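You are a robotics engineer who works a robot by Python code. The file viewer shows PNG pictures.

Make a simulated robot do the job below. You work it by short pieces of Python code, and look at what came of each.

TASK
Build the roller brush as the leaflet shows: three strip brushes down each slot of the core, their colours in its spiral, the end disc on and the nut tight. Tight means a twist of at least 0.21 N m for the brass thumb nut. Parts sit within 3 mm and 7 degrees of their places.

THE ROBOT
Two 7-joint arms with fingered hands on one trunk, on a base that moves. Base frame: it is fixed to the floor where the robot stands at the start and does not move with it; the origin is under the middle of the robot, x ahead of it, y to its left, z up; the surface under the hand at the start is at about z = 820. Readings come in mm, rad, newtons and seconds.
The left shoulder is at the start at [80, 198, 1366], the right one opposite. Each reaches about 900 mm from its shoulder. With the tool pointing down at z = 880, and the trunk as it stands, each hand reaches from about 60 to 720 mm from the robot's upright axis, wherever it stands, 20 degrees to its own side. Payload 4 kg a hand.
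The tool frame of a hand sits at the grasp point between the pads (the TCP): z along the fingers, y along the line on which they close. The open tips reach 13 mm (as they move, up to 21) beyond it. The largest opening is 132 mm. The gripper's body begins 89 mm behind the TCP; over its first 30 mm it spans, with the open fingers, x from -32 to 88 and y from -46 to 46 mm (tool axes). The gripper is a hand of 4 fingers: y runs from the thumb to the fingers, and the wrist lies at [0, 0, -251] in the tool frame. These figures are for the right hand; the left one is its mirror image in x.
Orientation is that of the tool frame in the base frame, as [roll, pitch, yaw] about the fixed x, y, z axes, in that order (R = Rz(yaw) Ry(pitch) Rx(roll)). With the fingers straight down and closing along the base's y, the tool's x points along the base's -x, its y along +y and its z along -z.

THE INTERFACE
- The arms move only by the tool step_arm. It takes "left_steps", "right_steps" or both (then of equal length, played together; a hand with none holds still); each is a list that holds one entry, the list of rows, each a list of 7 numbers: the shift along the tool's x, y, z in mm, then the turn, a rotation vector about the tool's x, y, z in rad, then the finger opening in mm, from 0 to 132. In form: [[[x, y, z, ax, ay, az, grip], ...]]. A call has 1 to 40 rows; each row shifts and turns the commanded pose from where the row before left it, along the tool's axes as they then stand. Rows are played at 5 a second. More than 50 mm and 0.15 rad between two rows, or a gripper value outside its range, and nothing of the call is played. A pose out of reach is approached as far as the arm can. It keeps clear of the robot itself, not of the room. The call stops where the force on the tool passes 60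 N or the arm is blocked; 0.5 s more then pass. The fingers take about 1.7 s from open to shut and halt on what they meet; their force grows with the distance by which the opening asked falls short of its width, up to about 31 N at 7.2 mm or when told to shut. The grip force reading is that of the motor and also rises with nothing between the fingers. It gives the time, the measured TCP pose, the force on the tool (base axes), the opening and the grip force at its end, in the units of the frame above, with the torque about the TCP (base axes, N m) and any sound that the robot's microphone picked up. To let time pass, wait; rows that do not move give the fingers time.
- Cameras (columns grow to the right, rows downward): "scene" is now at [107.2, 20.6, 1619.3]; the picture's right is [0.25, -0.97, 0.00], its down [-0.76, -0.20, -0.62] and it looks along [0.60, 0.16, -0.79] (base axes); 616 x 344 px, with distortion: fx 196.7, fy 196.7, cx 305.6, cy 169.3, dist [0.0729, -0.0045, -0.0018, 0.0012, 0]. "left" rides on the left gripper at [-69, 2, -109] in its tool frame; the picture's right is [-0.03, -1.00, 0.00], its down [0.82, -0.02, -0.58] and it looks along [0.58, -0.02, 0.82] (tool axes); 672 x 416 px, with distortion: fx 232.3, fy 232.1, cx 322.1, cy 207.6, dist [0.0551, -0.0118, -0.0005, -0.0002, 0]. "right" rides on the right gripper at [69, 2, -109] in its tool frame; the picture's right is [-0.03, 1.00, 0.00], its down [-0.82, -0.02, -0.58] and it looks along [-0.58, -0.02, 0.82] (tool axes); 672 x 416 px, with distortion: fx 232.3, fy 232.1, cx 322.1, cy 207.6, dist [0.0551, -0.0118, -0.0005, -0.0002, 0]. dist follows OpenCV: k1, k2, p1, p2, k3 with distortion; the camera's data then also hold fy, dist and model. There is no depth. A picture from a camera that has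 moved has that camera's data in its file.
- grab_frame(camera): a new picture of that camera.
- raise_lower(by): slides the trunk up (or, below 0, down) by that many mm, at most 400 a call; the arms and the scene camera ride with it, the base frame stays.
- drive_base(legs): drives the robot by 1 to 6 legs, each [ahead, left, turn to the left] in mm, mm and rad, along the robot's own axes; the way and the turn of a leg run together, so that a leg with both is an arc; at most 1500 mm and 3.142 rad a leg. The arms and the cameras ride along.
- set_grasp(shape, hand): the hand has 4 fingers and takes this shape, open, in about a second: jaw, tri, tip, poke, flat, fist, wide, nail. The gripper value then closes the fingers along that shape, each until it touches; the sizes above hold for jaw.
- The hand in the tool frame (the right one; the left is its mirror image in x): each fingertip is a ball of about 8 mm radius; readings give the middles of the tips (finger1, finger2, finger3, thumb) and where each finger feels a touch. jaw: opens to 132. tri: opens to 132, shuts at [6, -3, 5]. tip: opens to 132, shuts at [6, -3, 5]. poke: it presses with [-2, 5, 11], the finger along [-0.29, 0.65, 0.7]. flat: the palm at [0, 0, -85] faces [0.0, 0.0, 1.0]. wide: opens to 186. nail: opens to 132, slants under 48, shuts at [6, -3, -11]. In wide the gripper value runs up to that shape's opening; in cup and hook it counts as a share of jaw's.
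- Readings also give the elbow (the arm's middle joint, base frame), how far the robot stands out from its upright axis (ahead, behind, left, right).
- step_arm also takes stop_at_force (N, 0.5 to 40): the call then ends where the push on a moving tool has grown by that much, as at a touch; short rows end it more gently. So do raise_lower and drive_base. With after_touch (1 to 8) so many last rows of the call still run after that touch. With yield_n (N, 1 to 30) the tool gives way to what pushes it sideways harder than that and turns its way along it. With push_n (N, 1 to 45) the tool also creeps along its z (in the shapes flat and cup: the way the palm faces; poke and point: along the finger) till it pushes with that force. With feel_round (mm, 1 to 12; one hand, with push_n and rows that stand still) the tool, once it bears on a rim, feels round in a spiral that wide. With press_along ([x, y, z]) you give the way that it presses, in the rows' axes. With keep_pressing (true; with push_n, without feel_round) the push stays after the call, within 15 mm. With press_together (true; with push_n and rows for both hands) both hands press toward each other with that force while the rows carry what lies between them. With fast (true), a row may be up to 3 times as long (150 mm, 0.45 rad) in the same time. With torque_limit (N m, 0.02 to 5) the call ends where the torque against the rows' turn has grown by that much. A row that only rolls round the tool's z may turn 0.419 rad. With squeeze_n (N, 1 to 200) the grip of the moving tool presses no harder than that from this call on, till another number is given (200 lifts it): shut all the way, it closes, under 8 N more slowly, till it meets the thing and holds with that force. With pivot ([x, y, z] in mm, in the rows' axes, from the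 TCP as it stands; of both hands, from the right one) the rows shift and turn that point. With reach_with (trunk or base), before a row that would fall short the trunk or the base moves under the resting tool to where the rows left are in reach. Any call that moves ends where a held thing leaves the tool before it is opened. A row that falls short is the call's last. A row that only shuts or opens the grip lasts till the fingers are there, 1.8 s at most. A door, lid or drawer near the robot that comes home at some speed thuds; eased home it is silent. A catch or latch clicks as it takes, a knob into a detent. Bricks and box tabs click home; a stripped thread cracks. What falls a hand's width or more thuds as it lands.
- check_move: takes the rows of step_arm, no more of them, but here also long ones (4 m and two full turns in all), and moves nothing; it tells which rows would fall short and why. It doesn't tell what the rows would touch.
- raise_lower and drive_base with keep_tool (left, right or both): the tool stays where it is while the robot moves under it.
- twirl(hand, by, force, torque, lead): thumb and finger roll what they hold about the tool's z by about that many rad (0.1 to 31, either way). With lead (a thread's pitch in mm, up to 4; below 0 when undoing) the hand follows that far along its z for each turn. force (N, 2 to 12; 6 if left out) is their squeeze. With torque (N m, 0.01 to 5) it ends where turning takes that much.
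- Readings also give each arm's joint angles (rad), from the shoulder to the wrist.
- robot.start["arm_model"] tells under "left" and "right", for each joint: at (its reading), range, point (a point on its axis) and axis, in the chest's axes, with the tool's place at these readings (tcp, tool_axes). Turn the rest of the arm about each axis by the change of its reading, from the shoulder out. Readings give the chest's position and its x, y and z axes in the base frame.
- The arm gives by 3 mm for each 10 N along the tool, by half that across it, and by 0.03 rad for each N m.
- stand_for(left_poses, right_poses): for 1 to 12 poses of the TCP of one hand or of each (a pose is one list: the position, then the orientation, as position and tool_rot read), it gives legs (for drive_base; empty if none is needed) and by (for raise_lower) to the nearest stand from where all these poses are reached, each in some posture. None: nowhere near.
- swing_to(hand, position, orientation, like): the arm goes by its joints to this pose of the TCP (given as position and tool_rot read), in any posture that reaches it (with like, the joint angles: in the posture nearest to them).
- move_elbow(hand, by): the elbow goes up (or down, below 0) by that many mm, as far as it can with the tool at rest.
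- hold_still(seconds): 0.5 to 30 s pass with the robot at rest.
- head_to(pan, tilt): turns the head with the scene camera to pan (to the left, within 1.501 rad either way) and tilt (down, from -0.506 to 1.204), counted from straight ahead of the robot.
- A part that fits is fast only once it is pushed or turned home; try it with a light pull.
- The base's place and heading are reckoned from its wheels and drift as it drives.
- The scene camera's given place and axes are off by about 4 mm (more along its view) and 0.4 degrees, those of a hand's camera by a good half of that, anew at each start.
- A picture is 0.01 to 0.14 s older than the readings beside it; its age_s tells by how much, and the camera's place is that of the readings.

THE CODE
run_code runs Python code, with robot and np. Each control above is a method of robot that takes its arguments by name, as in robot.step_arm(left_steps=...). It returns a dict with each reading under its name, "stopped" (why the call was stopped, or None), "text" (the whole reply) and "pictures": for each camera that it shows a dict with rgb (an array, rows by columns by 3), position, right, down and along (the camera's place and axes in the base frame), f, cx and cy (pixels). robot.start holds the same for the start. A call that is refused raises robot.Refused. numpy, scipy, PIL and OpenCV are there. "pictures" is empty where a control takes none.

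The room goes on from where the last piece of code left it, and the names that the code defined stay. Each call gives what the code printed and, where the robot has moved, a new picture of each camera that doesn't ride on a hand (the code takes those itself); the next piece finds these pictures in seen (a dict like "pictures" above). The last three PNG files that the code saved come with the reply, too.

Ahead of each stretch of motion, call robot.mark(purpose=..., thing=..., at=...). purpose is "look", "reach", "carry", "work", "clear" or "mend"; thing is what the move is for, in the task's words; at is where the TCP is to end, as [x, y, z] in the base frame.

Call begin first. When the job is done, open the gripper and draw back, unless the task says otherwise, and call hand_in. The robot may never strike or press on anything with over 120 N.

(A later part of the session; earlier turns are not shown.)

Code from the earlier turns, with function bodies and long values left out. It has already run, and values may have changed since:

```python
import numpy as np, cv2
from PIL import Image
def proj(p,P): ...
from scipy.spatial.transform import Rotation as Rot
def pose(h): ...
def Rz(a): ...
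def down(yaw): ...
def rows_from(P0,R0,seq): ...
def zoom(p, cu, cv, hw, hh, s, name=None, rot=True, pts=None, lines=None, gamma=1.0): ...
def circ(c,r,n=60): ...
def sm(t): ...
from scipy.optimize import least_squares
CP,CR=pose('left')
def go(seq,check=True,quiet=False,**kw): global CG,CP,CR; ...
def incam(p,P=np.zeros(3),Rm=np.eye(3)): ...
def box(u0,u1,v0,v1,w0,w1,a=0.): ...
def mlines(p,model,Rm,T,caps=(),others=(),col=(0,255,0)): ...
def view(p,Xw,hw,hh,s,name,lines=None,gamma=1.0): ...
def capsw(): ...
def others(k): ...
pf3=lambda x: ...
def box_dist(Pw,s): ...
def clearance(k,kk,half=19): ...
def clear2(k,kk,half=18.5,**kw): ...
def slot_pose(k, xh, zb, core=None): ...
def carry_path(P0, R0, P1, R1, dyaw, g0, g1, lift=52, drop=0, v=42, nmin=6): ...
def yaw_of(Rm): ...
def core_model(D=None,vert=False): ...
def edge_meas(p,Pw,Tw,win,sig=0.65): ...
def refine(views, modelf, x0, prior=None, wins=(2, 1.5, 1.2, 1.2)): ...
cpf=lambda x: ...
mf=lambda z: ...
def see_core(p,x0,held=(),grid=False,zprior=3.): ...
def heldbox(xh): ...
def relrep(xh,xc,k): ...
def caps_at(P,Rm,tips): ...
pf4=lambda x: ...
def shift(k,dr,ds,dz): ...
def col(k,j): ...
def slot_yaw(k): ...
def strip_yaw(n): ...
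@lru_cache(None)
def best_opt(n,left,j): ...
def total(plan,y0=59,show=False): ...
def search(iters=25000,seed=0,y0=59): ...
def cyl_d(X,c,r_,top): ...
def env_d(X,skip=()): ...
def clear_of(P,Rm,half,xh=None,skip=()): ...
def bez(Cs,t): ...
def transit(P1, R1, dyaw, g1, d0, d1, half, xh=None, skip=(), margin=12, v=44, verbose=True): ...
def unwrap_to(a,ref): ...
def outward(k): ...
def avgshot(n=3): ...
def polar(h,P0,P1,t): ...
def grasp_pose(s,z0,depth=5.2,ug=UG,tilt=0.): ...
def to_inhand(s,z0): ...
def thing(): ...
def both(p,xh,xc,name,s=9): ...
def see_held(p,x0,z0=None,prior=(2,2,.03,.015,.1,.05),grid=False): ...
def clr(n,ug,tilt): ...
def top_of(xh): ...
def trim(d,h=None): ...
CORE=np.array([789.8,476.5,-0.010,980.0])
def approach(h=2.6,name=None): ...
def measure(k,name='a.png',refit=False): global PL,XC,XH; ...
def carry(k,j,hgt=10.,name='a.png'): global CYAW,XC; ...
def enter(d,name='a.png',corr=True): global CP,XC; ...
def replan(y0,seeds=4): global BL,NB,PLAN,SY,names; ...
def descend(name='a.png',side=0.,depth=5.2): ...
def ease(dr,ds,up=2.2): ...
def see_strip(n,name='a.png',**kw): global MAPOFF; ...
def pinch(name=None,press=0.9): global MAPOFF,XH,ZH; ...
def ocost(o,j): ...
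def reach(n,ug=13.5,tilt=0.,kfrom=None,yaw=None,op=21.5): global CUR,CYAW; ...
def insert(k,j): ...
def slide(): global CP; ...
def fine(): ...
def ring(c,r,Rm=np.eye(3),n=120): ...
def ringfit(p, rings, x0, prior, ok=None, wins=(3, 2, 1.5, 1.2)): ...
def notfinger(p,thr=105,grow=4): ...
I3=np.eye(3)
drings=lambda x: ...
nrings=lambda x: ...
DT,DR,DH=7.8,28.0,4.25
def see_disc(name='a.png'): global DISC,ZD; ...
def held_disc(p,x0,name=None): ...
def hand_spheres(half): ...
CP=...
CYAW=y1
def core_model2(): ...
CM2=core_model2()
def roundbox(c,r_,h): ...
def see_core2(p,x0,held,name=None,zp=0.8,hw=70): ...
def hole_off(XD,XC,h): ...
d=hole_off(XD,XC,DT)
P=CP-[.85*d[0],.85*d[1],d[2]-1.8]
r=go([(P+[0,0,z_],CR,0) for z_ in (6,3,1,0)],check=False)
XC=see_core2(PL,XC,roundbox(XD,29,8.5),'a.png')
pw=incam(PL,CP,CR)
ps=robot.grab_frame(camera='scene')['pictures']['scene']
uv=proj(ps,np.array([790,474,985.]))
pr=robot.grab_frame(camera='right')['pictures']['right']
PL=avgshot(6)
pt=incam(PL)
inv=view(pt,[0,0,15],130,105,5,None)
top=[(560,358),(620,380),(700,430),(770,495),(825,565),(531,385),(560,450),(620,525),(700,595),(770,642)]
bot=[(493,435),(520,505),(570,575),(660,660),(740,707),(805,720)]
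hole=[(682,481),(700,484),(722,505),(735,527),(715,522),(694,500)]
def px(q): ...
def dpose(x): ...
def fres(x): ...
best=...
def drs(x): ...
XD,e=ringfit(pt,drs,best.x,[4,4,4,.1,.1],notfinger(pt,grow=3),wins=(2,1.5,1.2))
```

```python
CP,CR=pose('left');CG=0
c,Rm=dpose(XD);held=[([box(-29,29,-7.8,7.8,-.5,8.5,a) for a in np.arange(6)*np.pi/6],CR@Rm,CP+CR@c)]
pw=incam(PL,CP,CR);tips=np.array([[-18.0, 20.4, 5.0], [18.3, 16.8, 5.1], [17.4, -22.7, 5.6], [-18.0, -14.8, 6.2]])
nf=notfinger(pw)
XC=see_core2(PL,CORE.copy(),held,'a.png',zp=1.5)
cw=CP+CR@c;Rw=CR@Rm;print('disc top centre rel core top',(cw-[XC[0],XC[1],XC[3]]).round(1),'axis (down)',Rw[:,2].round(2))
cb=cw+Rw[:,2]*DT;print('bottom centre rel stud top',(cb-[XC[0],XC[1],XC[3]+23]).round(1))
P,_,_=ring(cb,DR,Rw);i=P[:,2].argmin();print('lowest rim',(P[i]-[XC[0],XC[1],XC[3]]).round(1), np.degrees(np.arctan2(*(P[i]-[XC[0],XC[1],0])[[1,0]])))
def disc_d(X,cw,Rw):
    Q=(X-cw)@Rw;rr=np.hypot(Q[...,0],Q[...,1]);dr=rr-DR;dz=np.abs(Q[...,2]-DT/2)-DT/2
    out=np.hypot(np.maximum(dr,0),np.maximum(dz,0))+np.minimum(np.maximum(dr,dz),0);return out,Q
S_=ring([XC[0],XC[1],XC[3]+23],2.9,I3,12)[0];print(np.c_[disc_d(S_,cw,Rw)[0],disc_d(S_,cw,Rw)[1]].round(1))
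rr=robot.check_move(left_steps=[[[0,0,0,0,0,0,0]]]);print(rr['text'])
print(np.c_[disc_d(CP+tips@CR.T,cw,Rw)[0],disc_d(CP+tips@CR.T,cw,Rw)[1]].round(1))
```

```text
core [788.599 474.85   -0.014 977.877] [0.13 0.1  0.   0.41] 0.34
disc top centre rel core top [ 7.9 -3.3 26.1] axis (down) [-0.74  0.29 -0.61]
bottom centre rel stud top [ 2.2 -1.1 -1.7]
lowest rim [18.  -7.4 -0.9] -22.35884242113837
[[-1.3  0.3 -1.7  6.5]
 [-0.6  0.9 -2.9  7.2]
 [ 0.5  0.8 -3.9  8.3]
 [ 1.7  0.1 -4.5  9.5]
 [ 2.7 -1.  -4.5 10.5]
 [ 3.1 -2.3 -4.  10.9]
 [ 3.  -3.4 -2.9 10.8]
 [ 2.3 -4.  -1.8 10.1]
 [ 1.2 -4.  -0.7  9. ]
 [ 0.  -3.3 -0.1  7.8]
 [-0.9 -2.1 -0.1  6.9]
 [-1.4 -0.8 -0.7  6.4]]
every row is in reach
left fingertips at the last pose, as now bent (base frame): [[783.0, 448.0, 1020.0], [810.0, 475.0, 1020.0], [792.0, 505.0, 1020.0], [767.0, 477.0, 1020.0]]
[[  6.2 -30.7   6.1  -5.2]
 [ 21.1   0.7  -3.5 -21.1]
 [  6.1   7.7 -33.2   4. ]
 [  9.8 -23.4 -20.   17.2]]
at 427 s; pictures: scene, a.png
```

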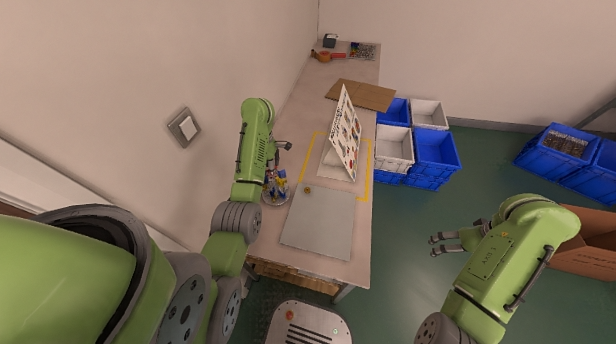

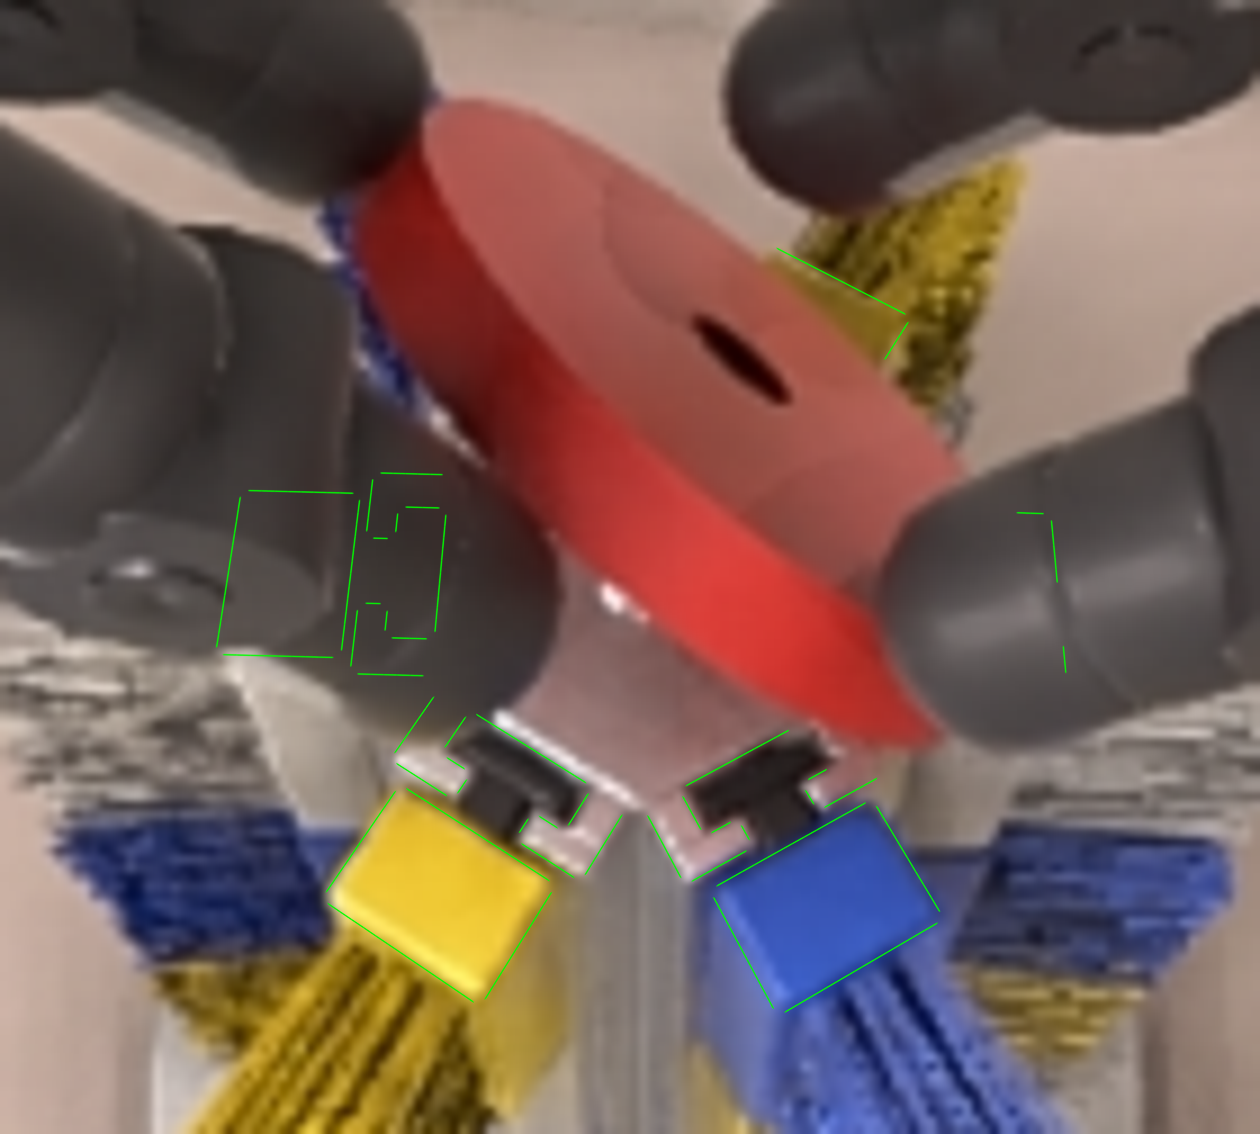

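```python
robot.mark(purpose='mend',thing='end disc',at=[float(CORE[0]),float(CORE[1]),1022.])
r=go([(CP,CR,40)],check=False);print(r.get('left_touch'),r['left_fingertips'])
def see_lean(name='a.png',fitcore=True):
    global PL,XD,XC,DW
    PL=avgshot(5);pt=incam(PL)
    cw,Rw=DW;n=CR.T@Rw[:,2];ax=np.cross([0,0,1],n);rv=ax/np.linalg.norm(ax)*np.arccos(n[2]) if np.linalg.norm(ax)>1e-6 else ax
    XD,e=ringfit(pt,drs,[*(CR.T@(cw-CP)),rv[0],rv[1]],[4,4,4,.15,.15],notfinger(pt,grow=3),wins=(5,3,2,1.5,1.2))
    c,Rm=dpose(XD);DW=cw,Rw=CP+CR@c,CR@Rm;held=[([box(-29,29,-7.8,7.8,-.5,8.5,a) for a in np.arange(6)*np.pi/6],Rw,cw)]
    if fitcore: XC=see_core2(PL,XC,held,None,zp=1.)
    pw=incam(PL,CP,CR)
    view(pw,[XC[0],XC[1],XC[3]+15],105,90,6,name,lines=[(ring(CP+CR@c_,r_,CR@R_)[0],(0,255,255)) for c_,r_,R_,_ in drs(XD)]+mlines(pw,CM2,*cpf(XC),others=held))
    cb=cw+Rw[:,2]*DT;P,_,_=ring(cb,DR,Rw);i=P[:,2].argmin()
    print('rms %.2f tilt %.1f low side az %.1f'%(e,np.degrees(np.arccos(-Rw[2,2])),np.degrees(np.arctan2(-Rw[1,2],-Rw[0,2]))),'bottom centre rel stud top',(cb-[XC[0],XC[1],XC[3]+23]).round(1),'lowest rim',(P[i]-[XC[0],XC[1],XC[3]]).round(1))
DW=(cw,Rw);see_lean()
```

```text
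t 427.9 cmd [ 787.6  474.1 1023.7] err [0.5 1.9 0.8] [0. 0. 0.] F [-0.2, 0.3, 0.7] T [0.02, -0.01, 0.0] w 39.0 gf 0.0 q7 1.911
None [[-17.8, 28.0, 4.4], [18.4, 28.0, 5.8], [18.0, -28.7, 5.2], [-17.7, -27.3, 5.1]]
core [788.789 474.477  -0.017 977.006] [0.1  0.08 0.   0.32] 0.35
rms 0.26 tilt 52.4 low side az -19.5 bottom centre rel stud top [ 2.  -0.9 -1.1] lowest rim [18.3 -6.2 -0.3]
at 428 s; pictures: scene, a.png
```

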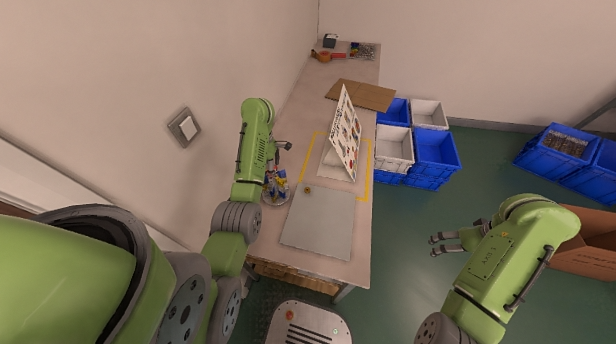

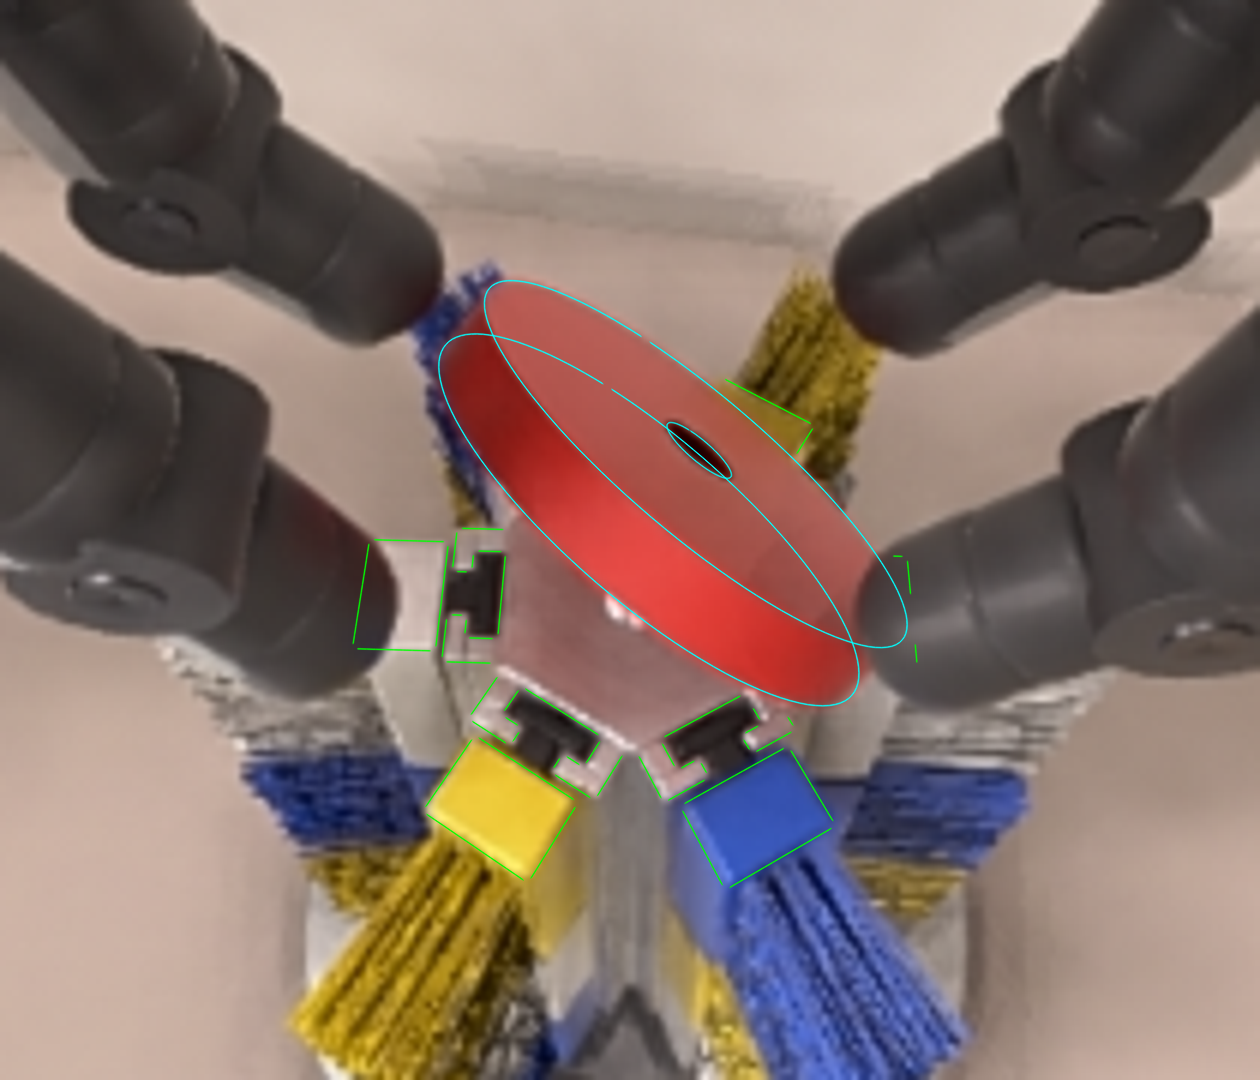

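```python
EXTRA=np.zeros((0,4))
# stud height from the earlier side view (33.1 px between base centre and top centre)
Pq,Rq=slot_pose(5,np.array([-45.765,-0.808,32.04,-0.011,0.472,-0.01]),CORE[3]+.1);pq=incam(PL,Pq+shift(5,-.6,.76,0),Rq)
for h in (22,23,24,25): print(h,np.linalg.norm(proj(pq,np.array([*CORE[:2],CORE[3]+h]))-proj(pq,np.array([*CORE[:2],CORE[3]]))).round(1),end=' | ')
AZ=np.radians(-20.);eh=np.array([np.cos(AZ),np.sin(AZ),0]);ez=np.array([0,0,1.]);yL=AZ+np.pi;RL=down(yL)
def lev(th,off=0.,s0=23.):
    t=np.radians(th);t0=np.radians(52.4);O=np.array([XC[0],XC[1],XC[3]+23]);B=O+eh*2.2*np.sin(t)/np.sin(t0)-ez*1.1
    n=eh*np.sin(t)+ez*np.cos(t);u=-eh*np.cos(t)+ez*np.sin(t)
    C=B+(DT+8+off)*n+(s0-6*(t0-t))*u
    return C-RL@[-18,0,5]
Pa=lev(52.4,6);print(Pa,CP)
def clr_disc(P,Rm,g):
    S=hand_spheres(g/2+8);return (disc_d(P+S[:,:3]@Rm.T,*DW)[0]-S[:,3]).min()
P0,R0=CP.copy(),CR.copy();y0=unwrap_to(yaw_of(CR),CYAW);Rr=Rot.from_matrix((Rz(yL-y0)@R0).T@RL).as_rotvec()
seq=[];N=11
for i in range(1,N+1):
    t=i/N;P=bez([P0,P0+[0,0,36],Pa+[2,0,26],Pa],t);f=sm(np.clip((t-.15)/.7,0,1));g=np.interp(t,[0,.1,.3,.75,1],[40,46,44,4,4])
    seq.append((P,Rz((yL-y0)*f)@R0@Rot.from_rotvec(Rr*f).as_matrix(),g))
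print([round(float(clr_disc(*q)),1) for q in seq]);print(np.array([q[0] for q in seq]).round());print(robot.check_move(left_steps=[rows_from(CP,CR,seq)])['text'])
```

```text
22 30.7 | 23 32.2 | 24 33.7 | 25 35.3 | [ 810.81361639  466.46056051 1035.42985639] [ 787.6  474.1 1023.7]
[10.4, 14.2, 18.4, 18.4, 17.1, 16.5, 15.9, 14.9, 13.2, 10.1, 6.1]
[[ 788.  474. 1033.]
 [ 790.  473. 1040.]
 [ 792.  473. 1046.]
 [ 795.  472. 1050.]
 [ 798.  471. 1052.]
 [ 802.  470. 1053.]
 [ 805.  469. 1052.]
 [ 807.  468. 1050.]
 [ 810.  467. 1047.]
 [ 811.  467. 1042.]
 [ 811.  466. 1035.]]
every row is in reach
left fingertips at the last pose, as now bent (base frame): [[785.0, 448.0, 1031.0], [818.0, 436.0, 1030.0], [837.0, 489.0, 1031.0], [804.0, 501.0, 1031.0]]
at 428 s; pictures: scene
```

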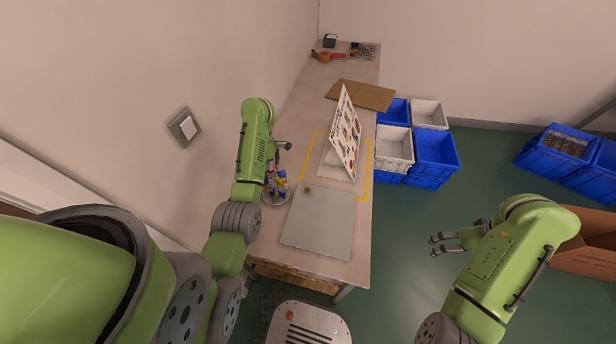

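```python
robot.mark(purpose='mend',thing='end disc',at=list(map(float,lev(0))))
r=go(seq);CYAW=yL;print(r.get('left_touch'),r['left_fingertips']);see_lean()
tips=np.array(r['left_fingertips']);print(np.c_[disc_d(CP+tips@CR.T,*DW)[0],disc_d(CP+tips@CR.T,*DW)[1]].round(1))
```

```text
t 430.6 cmd [ 810.8  466.5 1035.4] err [0.1 1.9 1.8] [1. 4. 4.] F [-0.2, 0.0, 0.6] T [-0.01, 0.0, 0.01] w 5.2 gf 0.1 q7 1.157
None [[-18.1, 5.0, 1.4], [17.8, 4.9, 2.9], [18.4, -6.2, 2.9], [-17.5, -7.4, 3.2]]
core [789.22  473.995  -0.02  976.688] [0.06 0.05 0.   0.34] 0.32
rms 0.28 tilt 53.0 low side az -20.1 bottom centre rel stud top [ 1.7 -0.7 -1.1] lowest rim [17.6 -6.4 -0.5]
[[ 15.9 -26.6   4.6 -15.9]
 [ 43.6  -3.8   4.5 -43.6]
 [ 44.1  -3.4  -6.6 -44.1]
 [ 15.3 -24.8  -7.8 -15.3]]
at 431 s; pictures: scene, a.png
```

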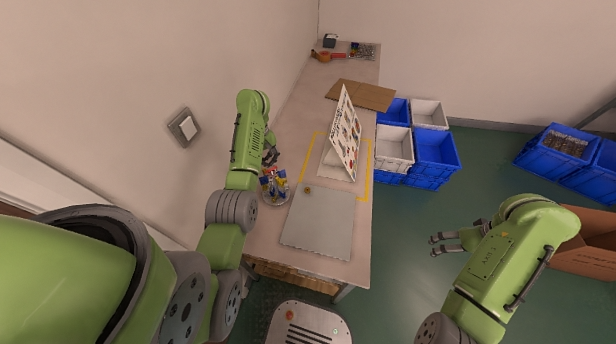

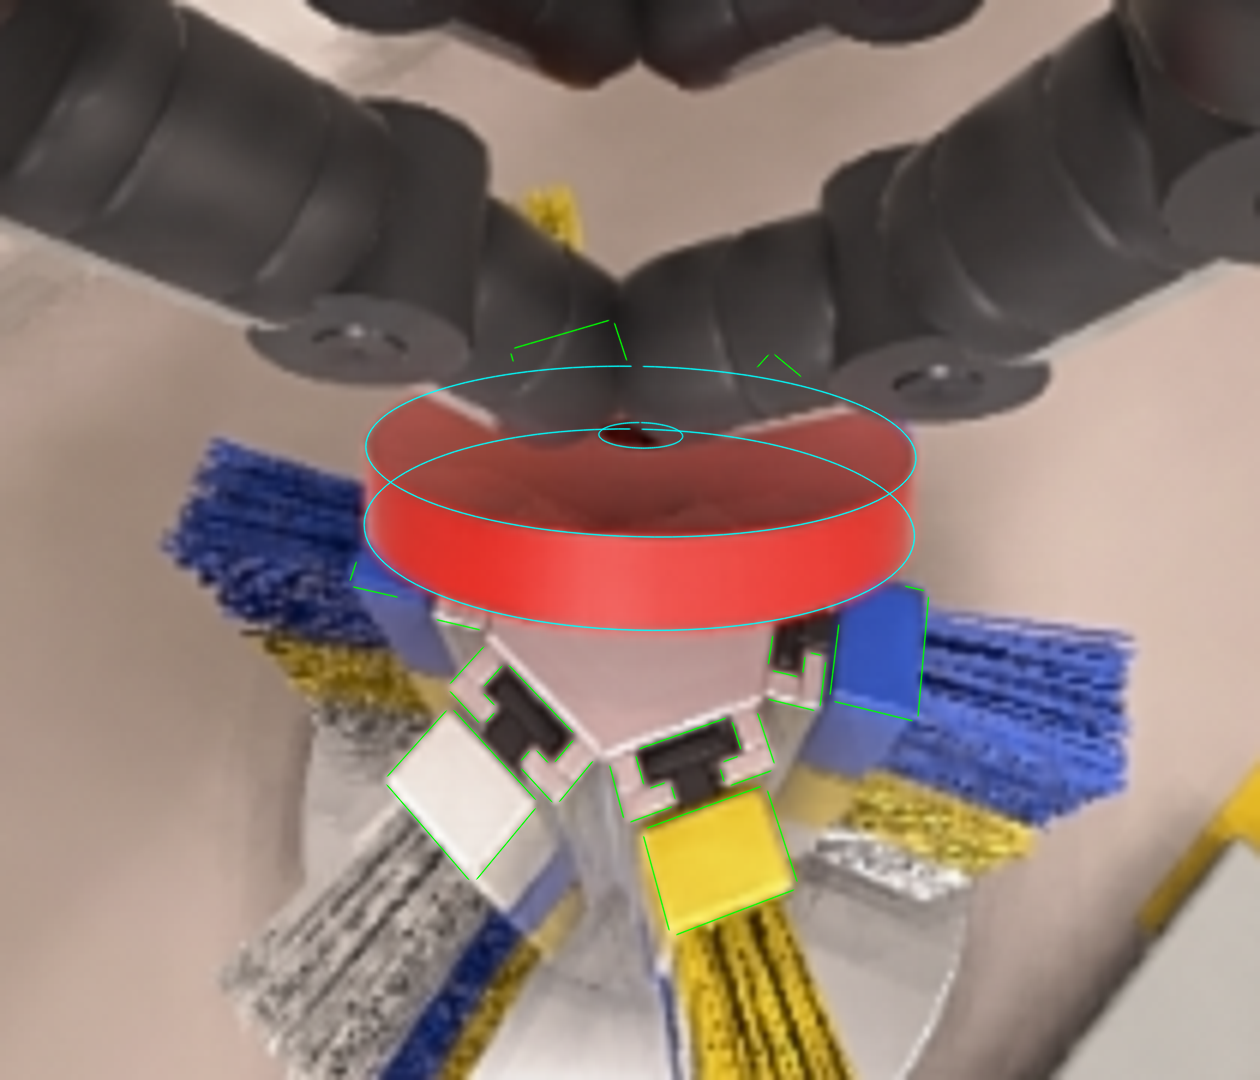

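```python
r=go([(lev(53,4.5,22),RL,12),(lev(53,3,22),RL,12),(lev(53,2.5,22),RL,12)],check=False);print(r.get('left_touch'),r['left_fingertips']);see_lean()
tips=np.array(r['left_fingertips']);print(np.c_[disc_d(CP+tips@CR.T,*DW)[0],disc_d(CP+tips@CR.T,*DW)[1]].round(1))
```

```text
t 431.3 cmd [ 809.5  466.6 1032.2] err [-0.4  3.1  1. ] [1. 4. 4.] F [0.2, 0.0, 0.1] T [-0.03, -0.04, 0.02] w 11.5 gf 0.1 q7 1.166
None [[-17.8, 14.3, 6.0], [17.1, 13.9, 4.7], [17.9, -14.2, 5.0], [-18.0, -13.9, 5.7]]
core [788.893 473.939  -0.02  976.987] [0.06 0.05 0.   0.31] 0.36
rms 0.27 tilt 52.6 low side az -20.0 bottom centre rel stud top [ 1.7 -0.7 -0.5] lowest rim [17.7 -6.5  0.3]
[[ 10.1 -19.9  14.1 -10.1]
 [ 38.7   0.2  13.7 -38.7]
 [ 39.1   1.  -14.4 -39.1]
 [ 10.2 -20.3 -14.1 -10.2]]
at 431 s; pictures: scene, a.png
```

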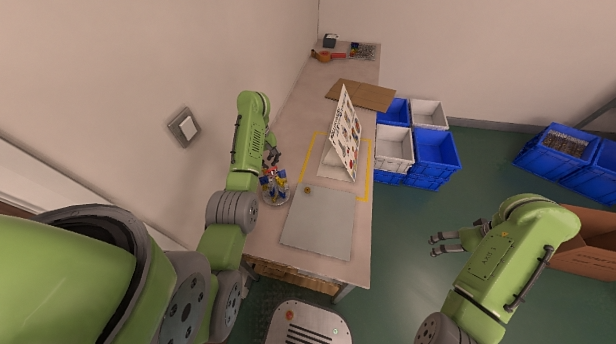

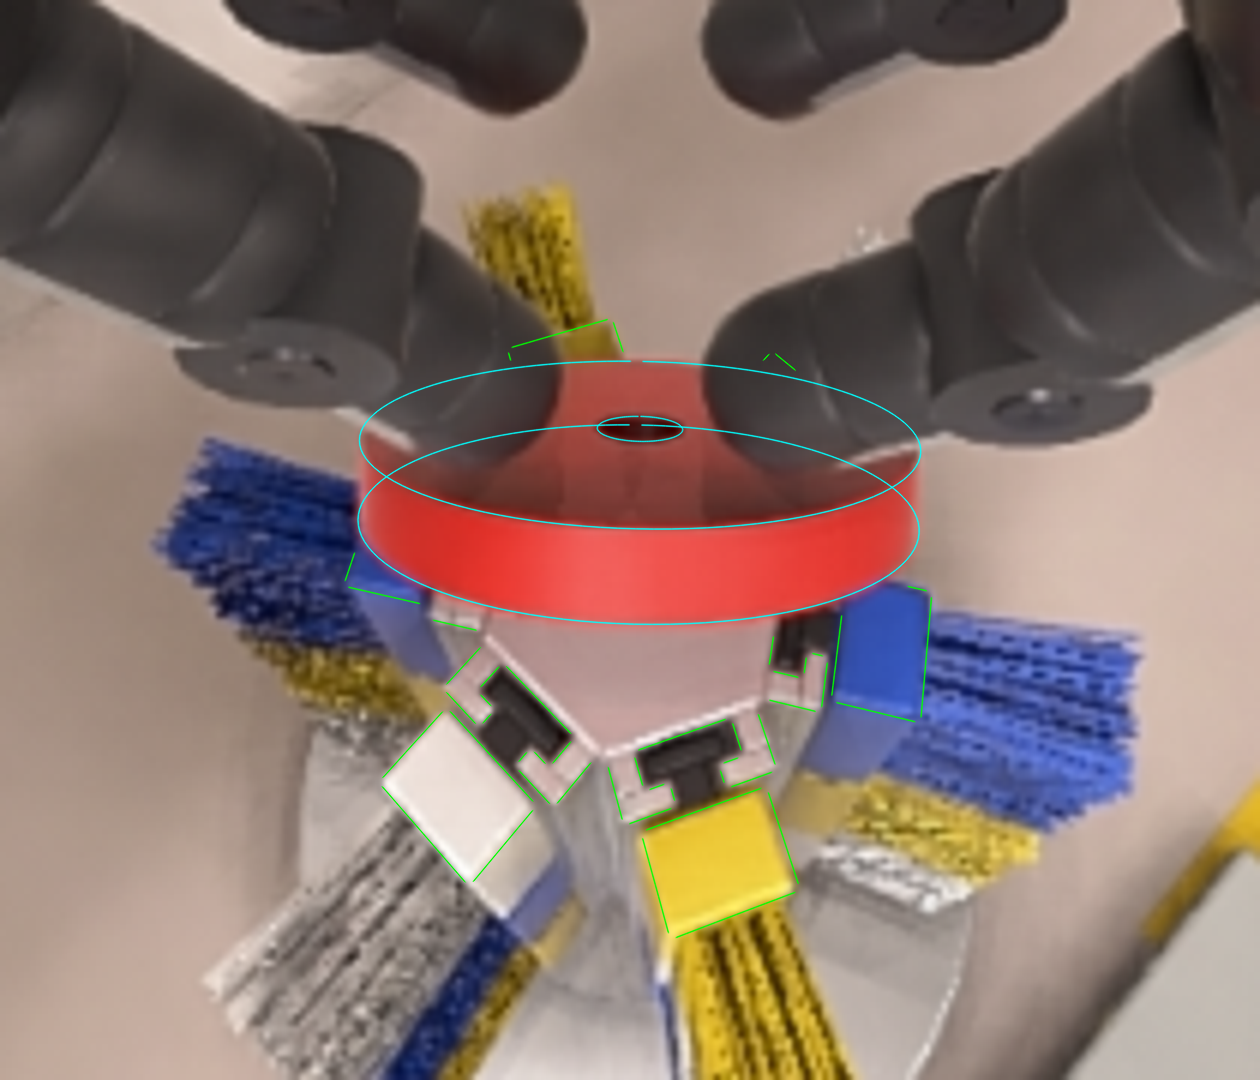

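```python
seq=[(lev(52.5,1,22.5),RL,12)]+[(lev(th,0,22.5),RL,12) for th in np.arange(51,26.9,-3)]
r=go(seq,check=False,stop_at_force=4);print(r.get('left_touch'),r['left_fingertips'])
def guess(th,bh=2.5,bz=-1.):
    t=np.radians(th);n=eh*np.sin(t)+ez*np.cos(t);B=np.array([XC[0],XC[1],XC[3]+23])+eh*bh+ez*bz
    a=np.cross(ez,eh);return B+DT*n,np.c_[np.cross(a,-n),a,-n]
DW=guess(27);see_lean()
tips=np.array(r['left_fingertips']);print(np.c_[disc_d(CP+tips@CR.T,*DW)[0],disc_d(CP+tips@CR.T,*DW)[1]].round(1))
```

```text
t 433.7 cmd [ 797.1  470.9 1027. ] err [1.1 3.1 1.7] [1. 4. 4.] F [0.4, 0.8, 0.1] T [0.02, -0.02, -0.04] w 11.6 gf 0.1 q7 1.173
None [[-17.8, 14.3, 6.0], [17.1, 13.9, 4.7], [17.9, -14.2, 5.0], [-18.0, -13.9, 5.7]]
core [789.06  473.285  -0.024 977.176] [0.09 0.07 0.   0.4 ] 0.36
rms 0.35 tilt 25.9 low side az -1.4 bottom centre rel stud top [ 3.9 -2.4 -3. ] lowest rim [29.1 -3.3  7.8]
[[  6.  -22.1  15.6  -6. ]
 [ 21.7   9.1  16.5 -21.7]
 [ 25.7   9.1 -11.4 -25.7]
 [ 10.2 -23.3 -12.3 -10.2]]
at 434 s; pictures: scene, a.png
```

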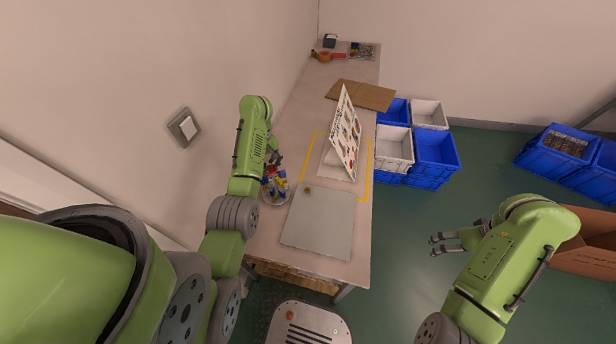

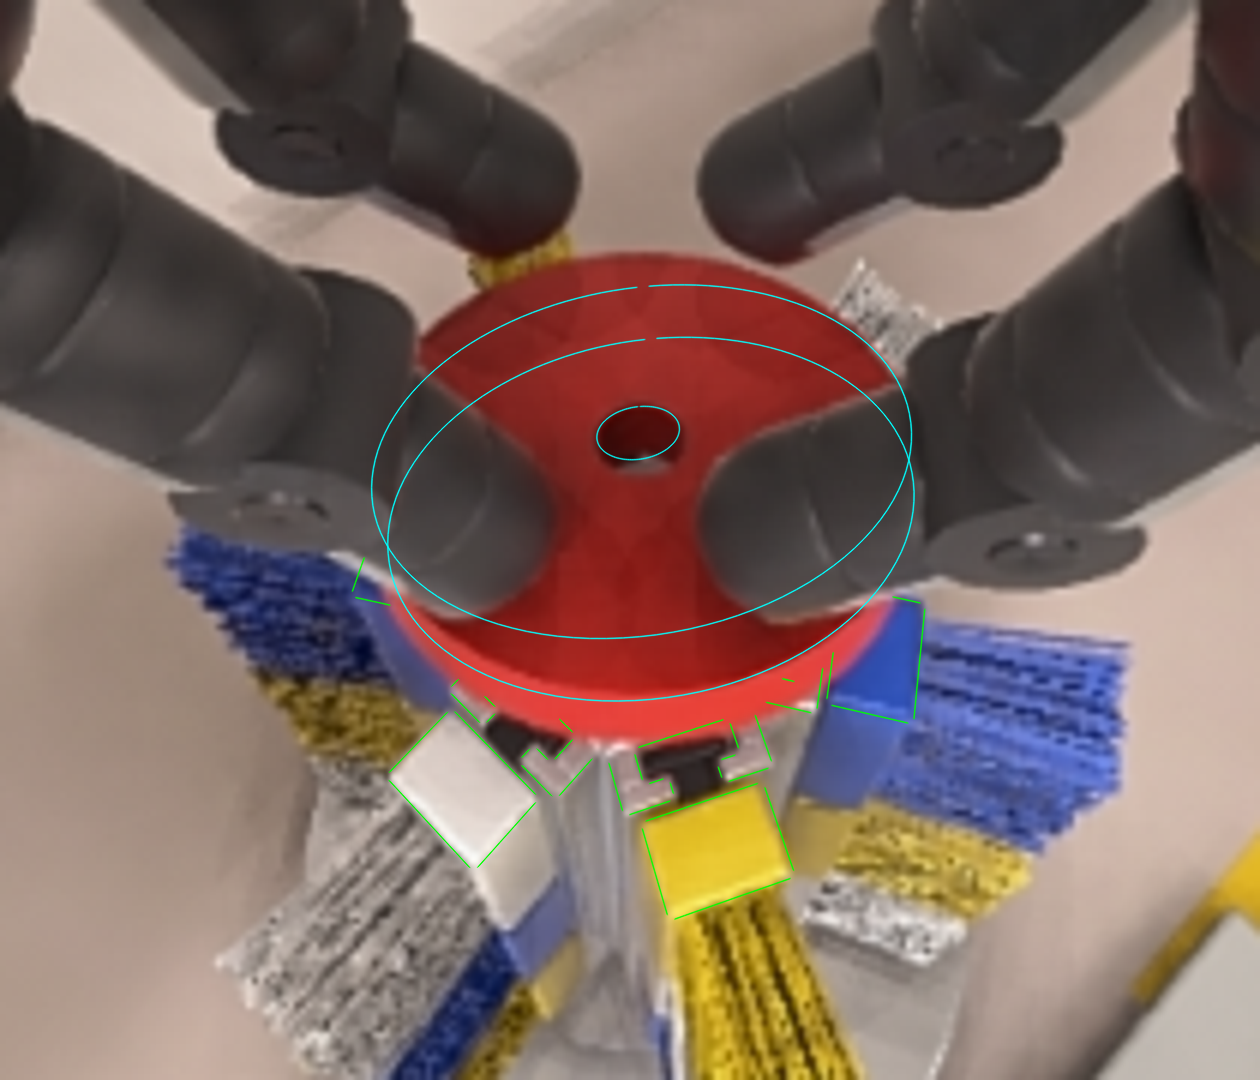

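```python
pw=incam(PL,CP,CR);inv=view(pw,[XC[0],XC[1],XC[3]+15],105,90,6,None);pt=incam(PL)
top=[(420,350),(520,275),(640,253),(760,275),(860,335),(895,380),(450,628),(530,672),(630,692),(740,680),(830,640)]
bot=[(420,640),(500,708),(620,740),(740,725),(840,670)];hole=[(640,403),(640,476),(594,440),(686,440)]
s=least_squares(fres,[5,0,16,0.01,-.25],diff_step=1e-3,x_scale=[1,1,1,.05,.05]);print(s.x.round(2),s.cost)
c,Rm=dpose(s.x);DW=(CP+CR@c,CR@Rm);see_lean()
print(np.c_[disc_d(CP+tips@CR.T,*DW)[0],disc_d(CP+tips@CR.T,*DW)[1]].round(1))
pw=incam(PL,CP,CR);view(pw,DW[0],16,14,30,'b.png',lines=[circ([XC[0],XC[1],XC[3]+23.7],2.9),(ring(DW[0],4.35,DW[1])[0],(255,255,0)),(ring(DW[0]+DW[1][:,2]*DT,4.35,DW[1])[0],(0,255,255))],gamma=.7)
```

```text
[-2.78  0.97 20.32 -0.01 -0.23] 1.766909767926675
core [789.109 473.294  -0.025 976.924] [0.09 0.08 0.   0.44] 0.33
rms 0.29 tilt 14.5 low side az -17.0 bottom centre rel stud top [ 2.4 -1.1  1.5] lowest rim [28.3 -9.  17.5]
[[  7.9 -16.5  13.8  -7.9]
 [ 17.9  16.9  13.5 -17.9]
 [ 18.2  17.7 -14.6 -18.2]
 [  8.5 -16.9 -14.4  -8.5]]
at 434 s; pictures: a.png, b.png
```

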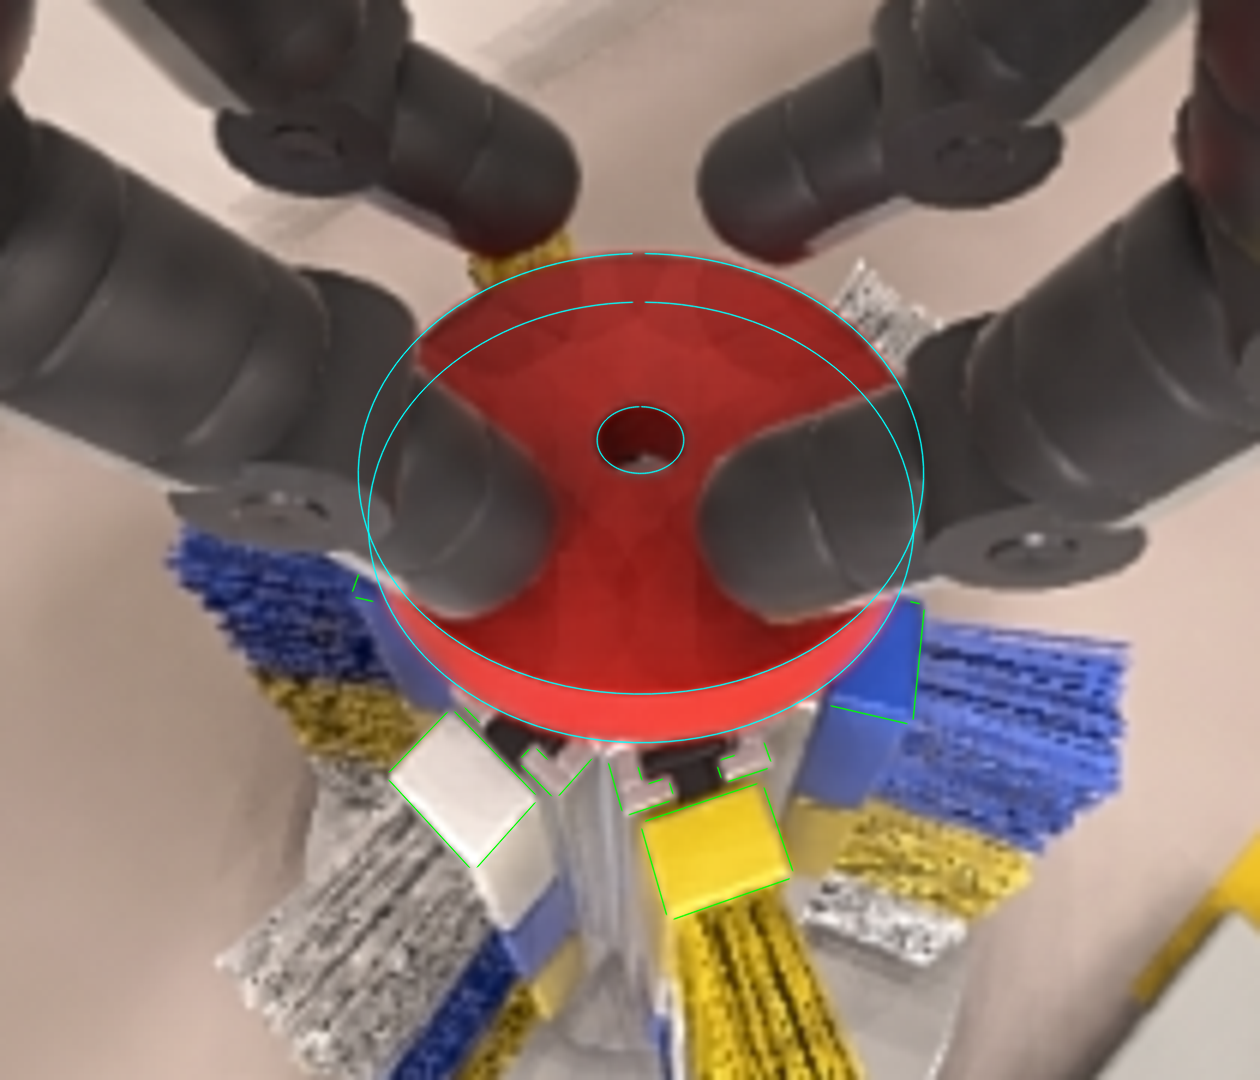

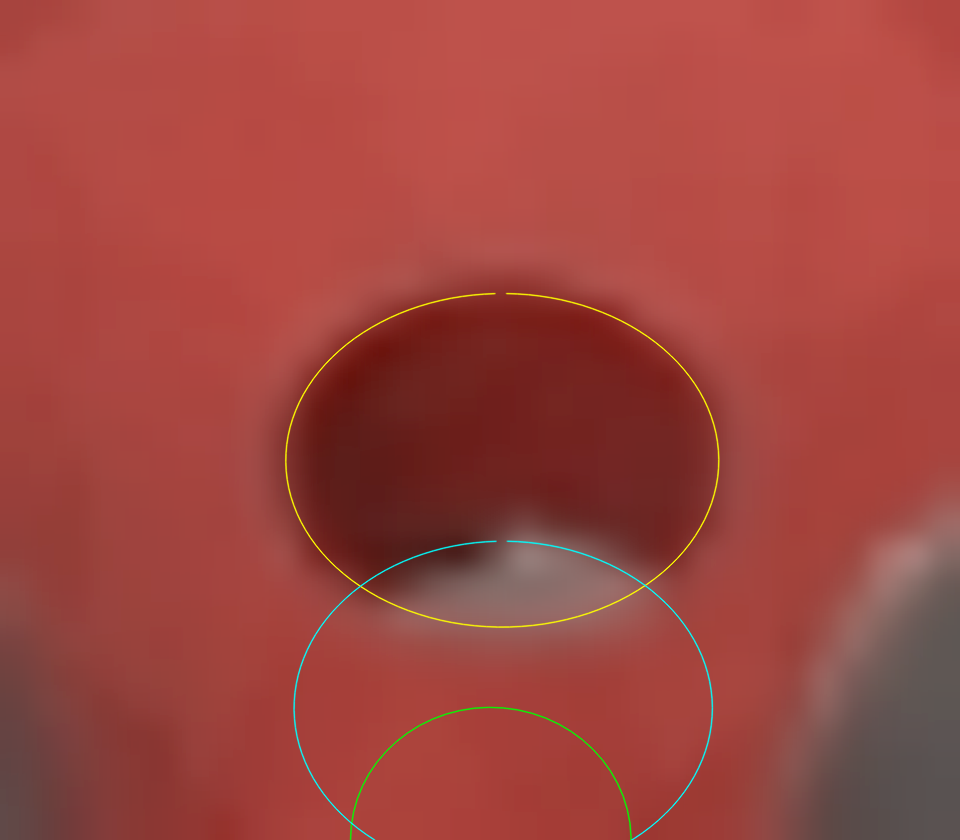

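```python
P0=CP.copy()
seq=[(P0-eh*a-ez*b,RL,12) for a,b in ((.6,1.2),(1.2,2.4),(1.8,3.5),(2.3,4.5),(2.7,5.3))]
r=go(seq,check=False);print(r.get('left_touch'))
DW=guess(1,2.5,.8);see_lean()
tips=np.array(r['left_fingertips']);print(np.c_[disc_d(CP+tips@CR.T,*DW)[0],disc_d(CP+tips@CR.T,*DW)[1]].round(1))
def holeview(name='b.png'):
    pw=incam(PL,CP,CR);view(pw,DW[0],16,14,30,name,lines=[circ([XC[0],XC[1],XC[3]+23.7],2.9),(ring(DW[0],4.35,DW[1])[0],(255,255,0)),(ring(DW[0]+DW[1][:,2]*DT,4.35,DW[1])[0],(0,255,255))],gamma=.7)
holeview()
```

```text
t 435.0 cmd [ 794.6  471.9 1021.7] err [-1.   1.1  2.2] [-1.  2.  4.] F [1.5, -0.8, 4.2] T [0.02, 0.03, -0.03] w 12.0 gf 0.1 q7 1.183
[[-22.6, 11.6, 14.1], [14.9, 12.5, 13.9], None, [-20.5, -14.9, 14.8]]
core [788.814 474.275  -0.029 975.139] [0.12 0.1  0.   0.52] 0.33
rms 0.26 tilt 1.1 low side az -16.3 bottom centre rel stud top [ 3.  -0.9  1.8] lowest rim [29.8 -9.1 24.3]
[[  7.6 -15.   14.8  -7.6]
 [  9.6  19.9  14.4  -9.6]
 [  9.3  20.7 -13.7  -9.3]
 [  8.  -15.2 -13.4  -8. ]]
at 435 s; pictures: scene, a.png, b.png
```

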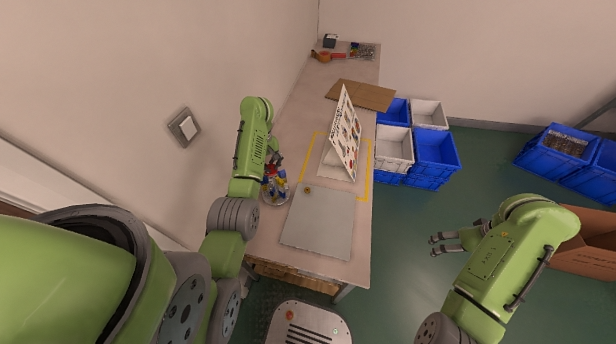

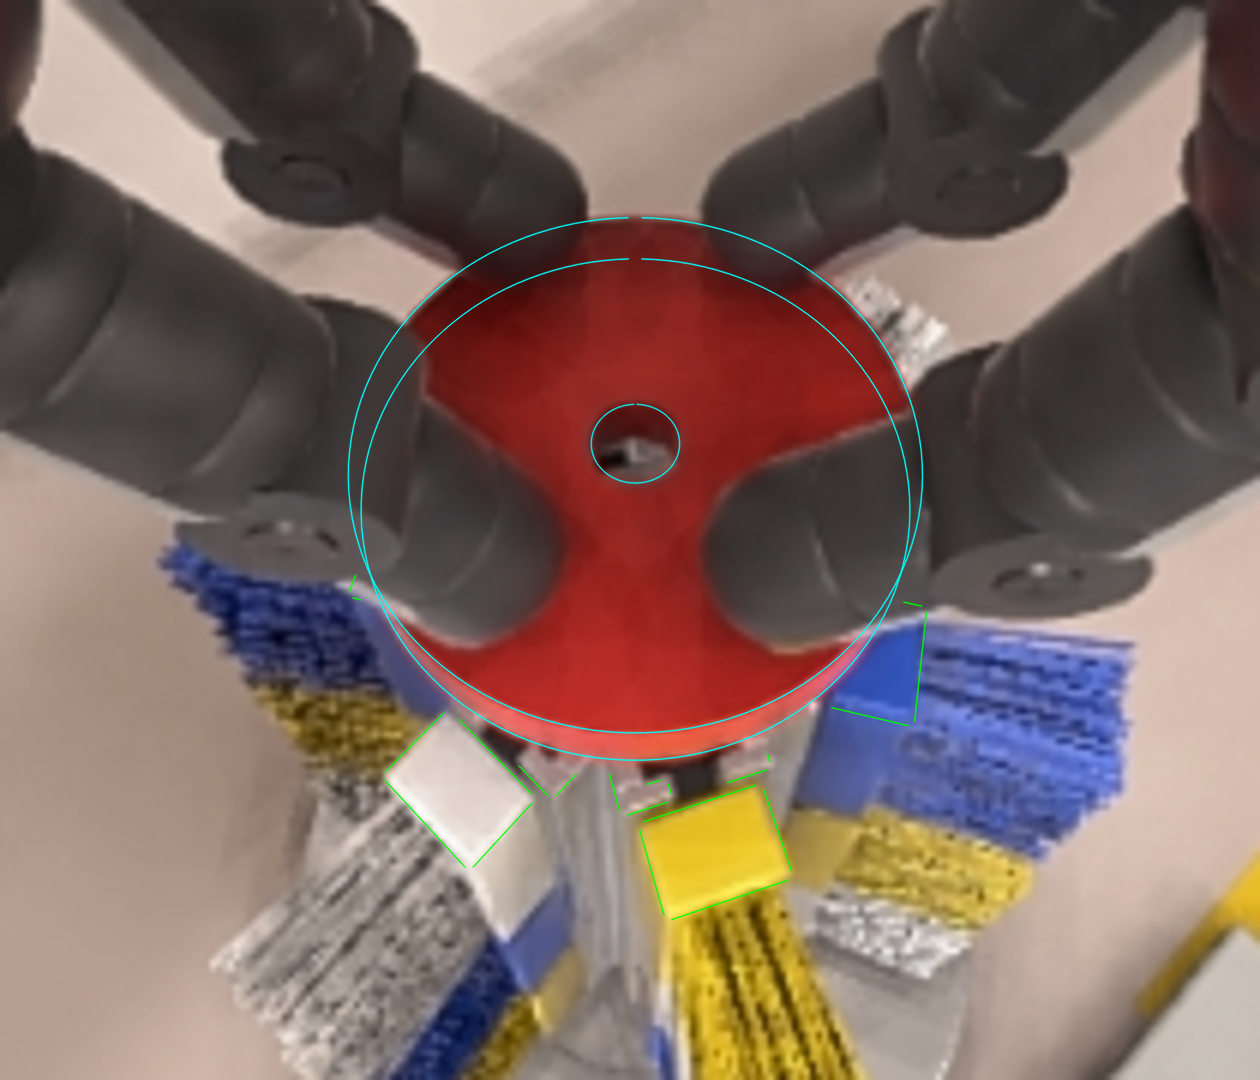

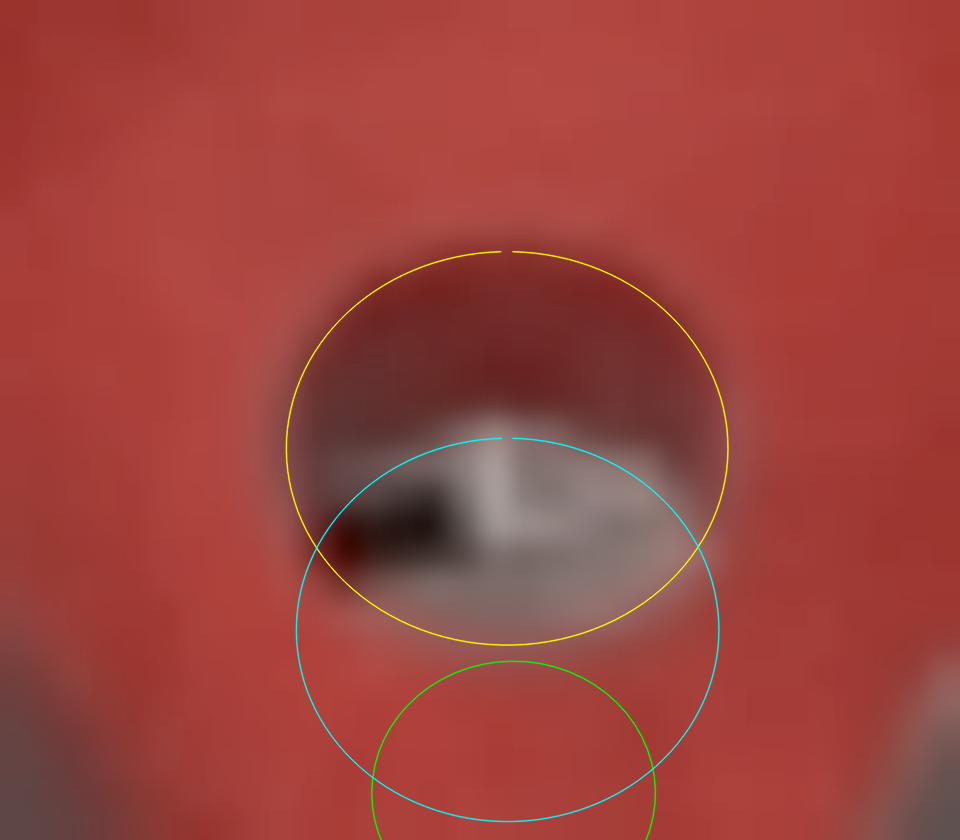

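```python
P0=CP.copy()
r=go([(P0-eh*a,RL,12) for a in (.9,1.8,2.6,3.3,3.8)],check=False);print(r.get('left_touch'))
import time;time.sleep(.6)
PL=avgshot(2);view(incam(PL,CP,CR),[XC[0],XC[1],XC[3]+15],105,90,6,'a.png')
```

```text
t 436.4 cmd [ 791.   473.2 1021.7] err [-0.6  3.7  3. ] [-1.  2.  4.] F [0.5, -0.4, 4.3] T [-0.02, 0.02, -0.03] w 13.4 gf 0.1 q7 1.185
[[-20.1, 13.0, 13.0], [16.3, 12.7, 14.4], [16.1, -11.7, 14.2], [-21.1, -15.8, 14.4]]
at 437 s; pictures: scene, a.png
```

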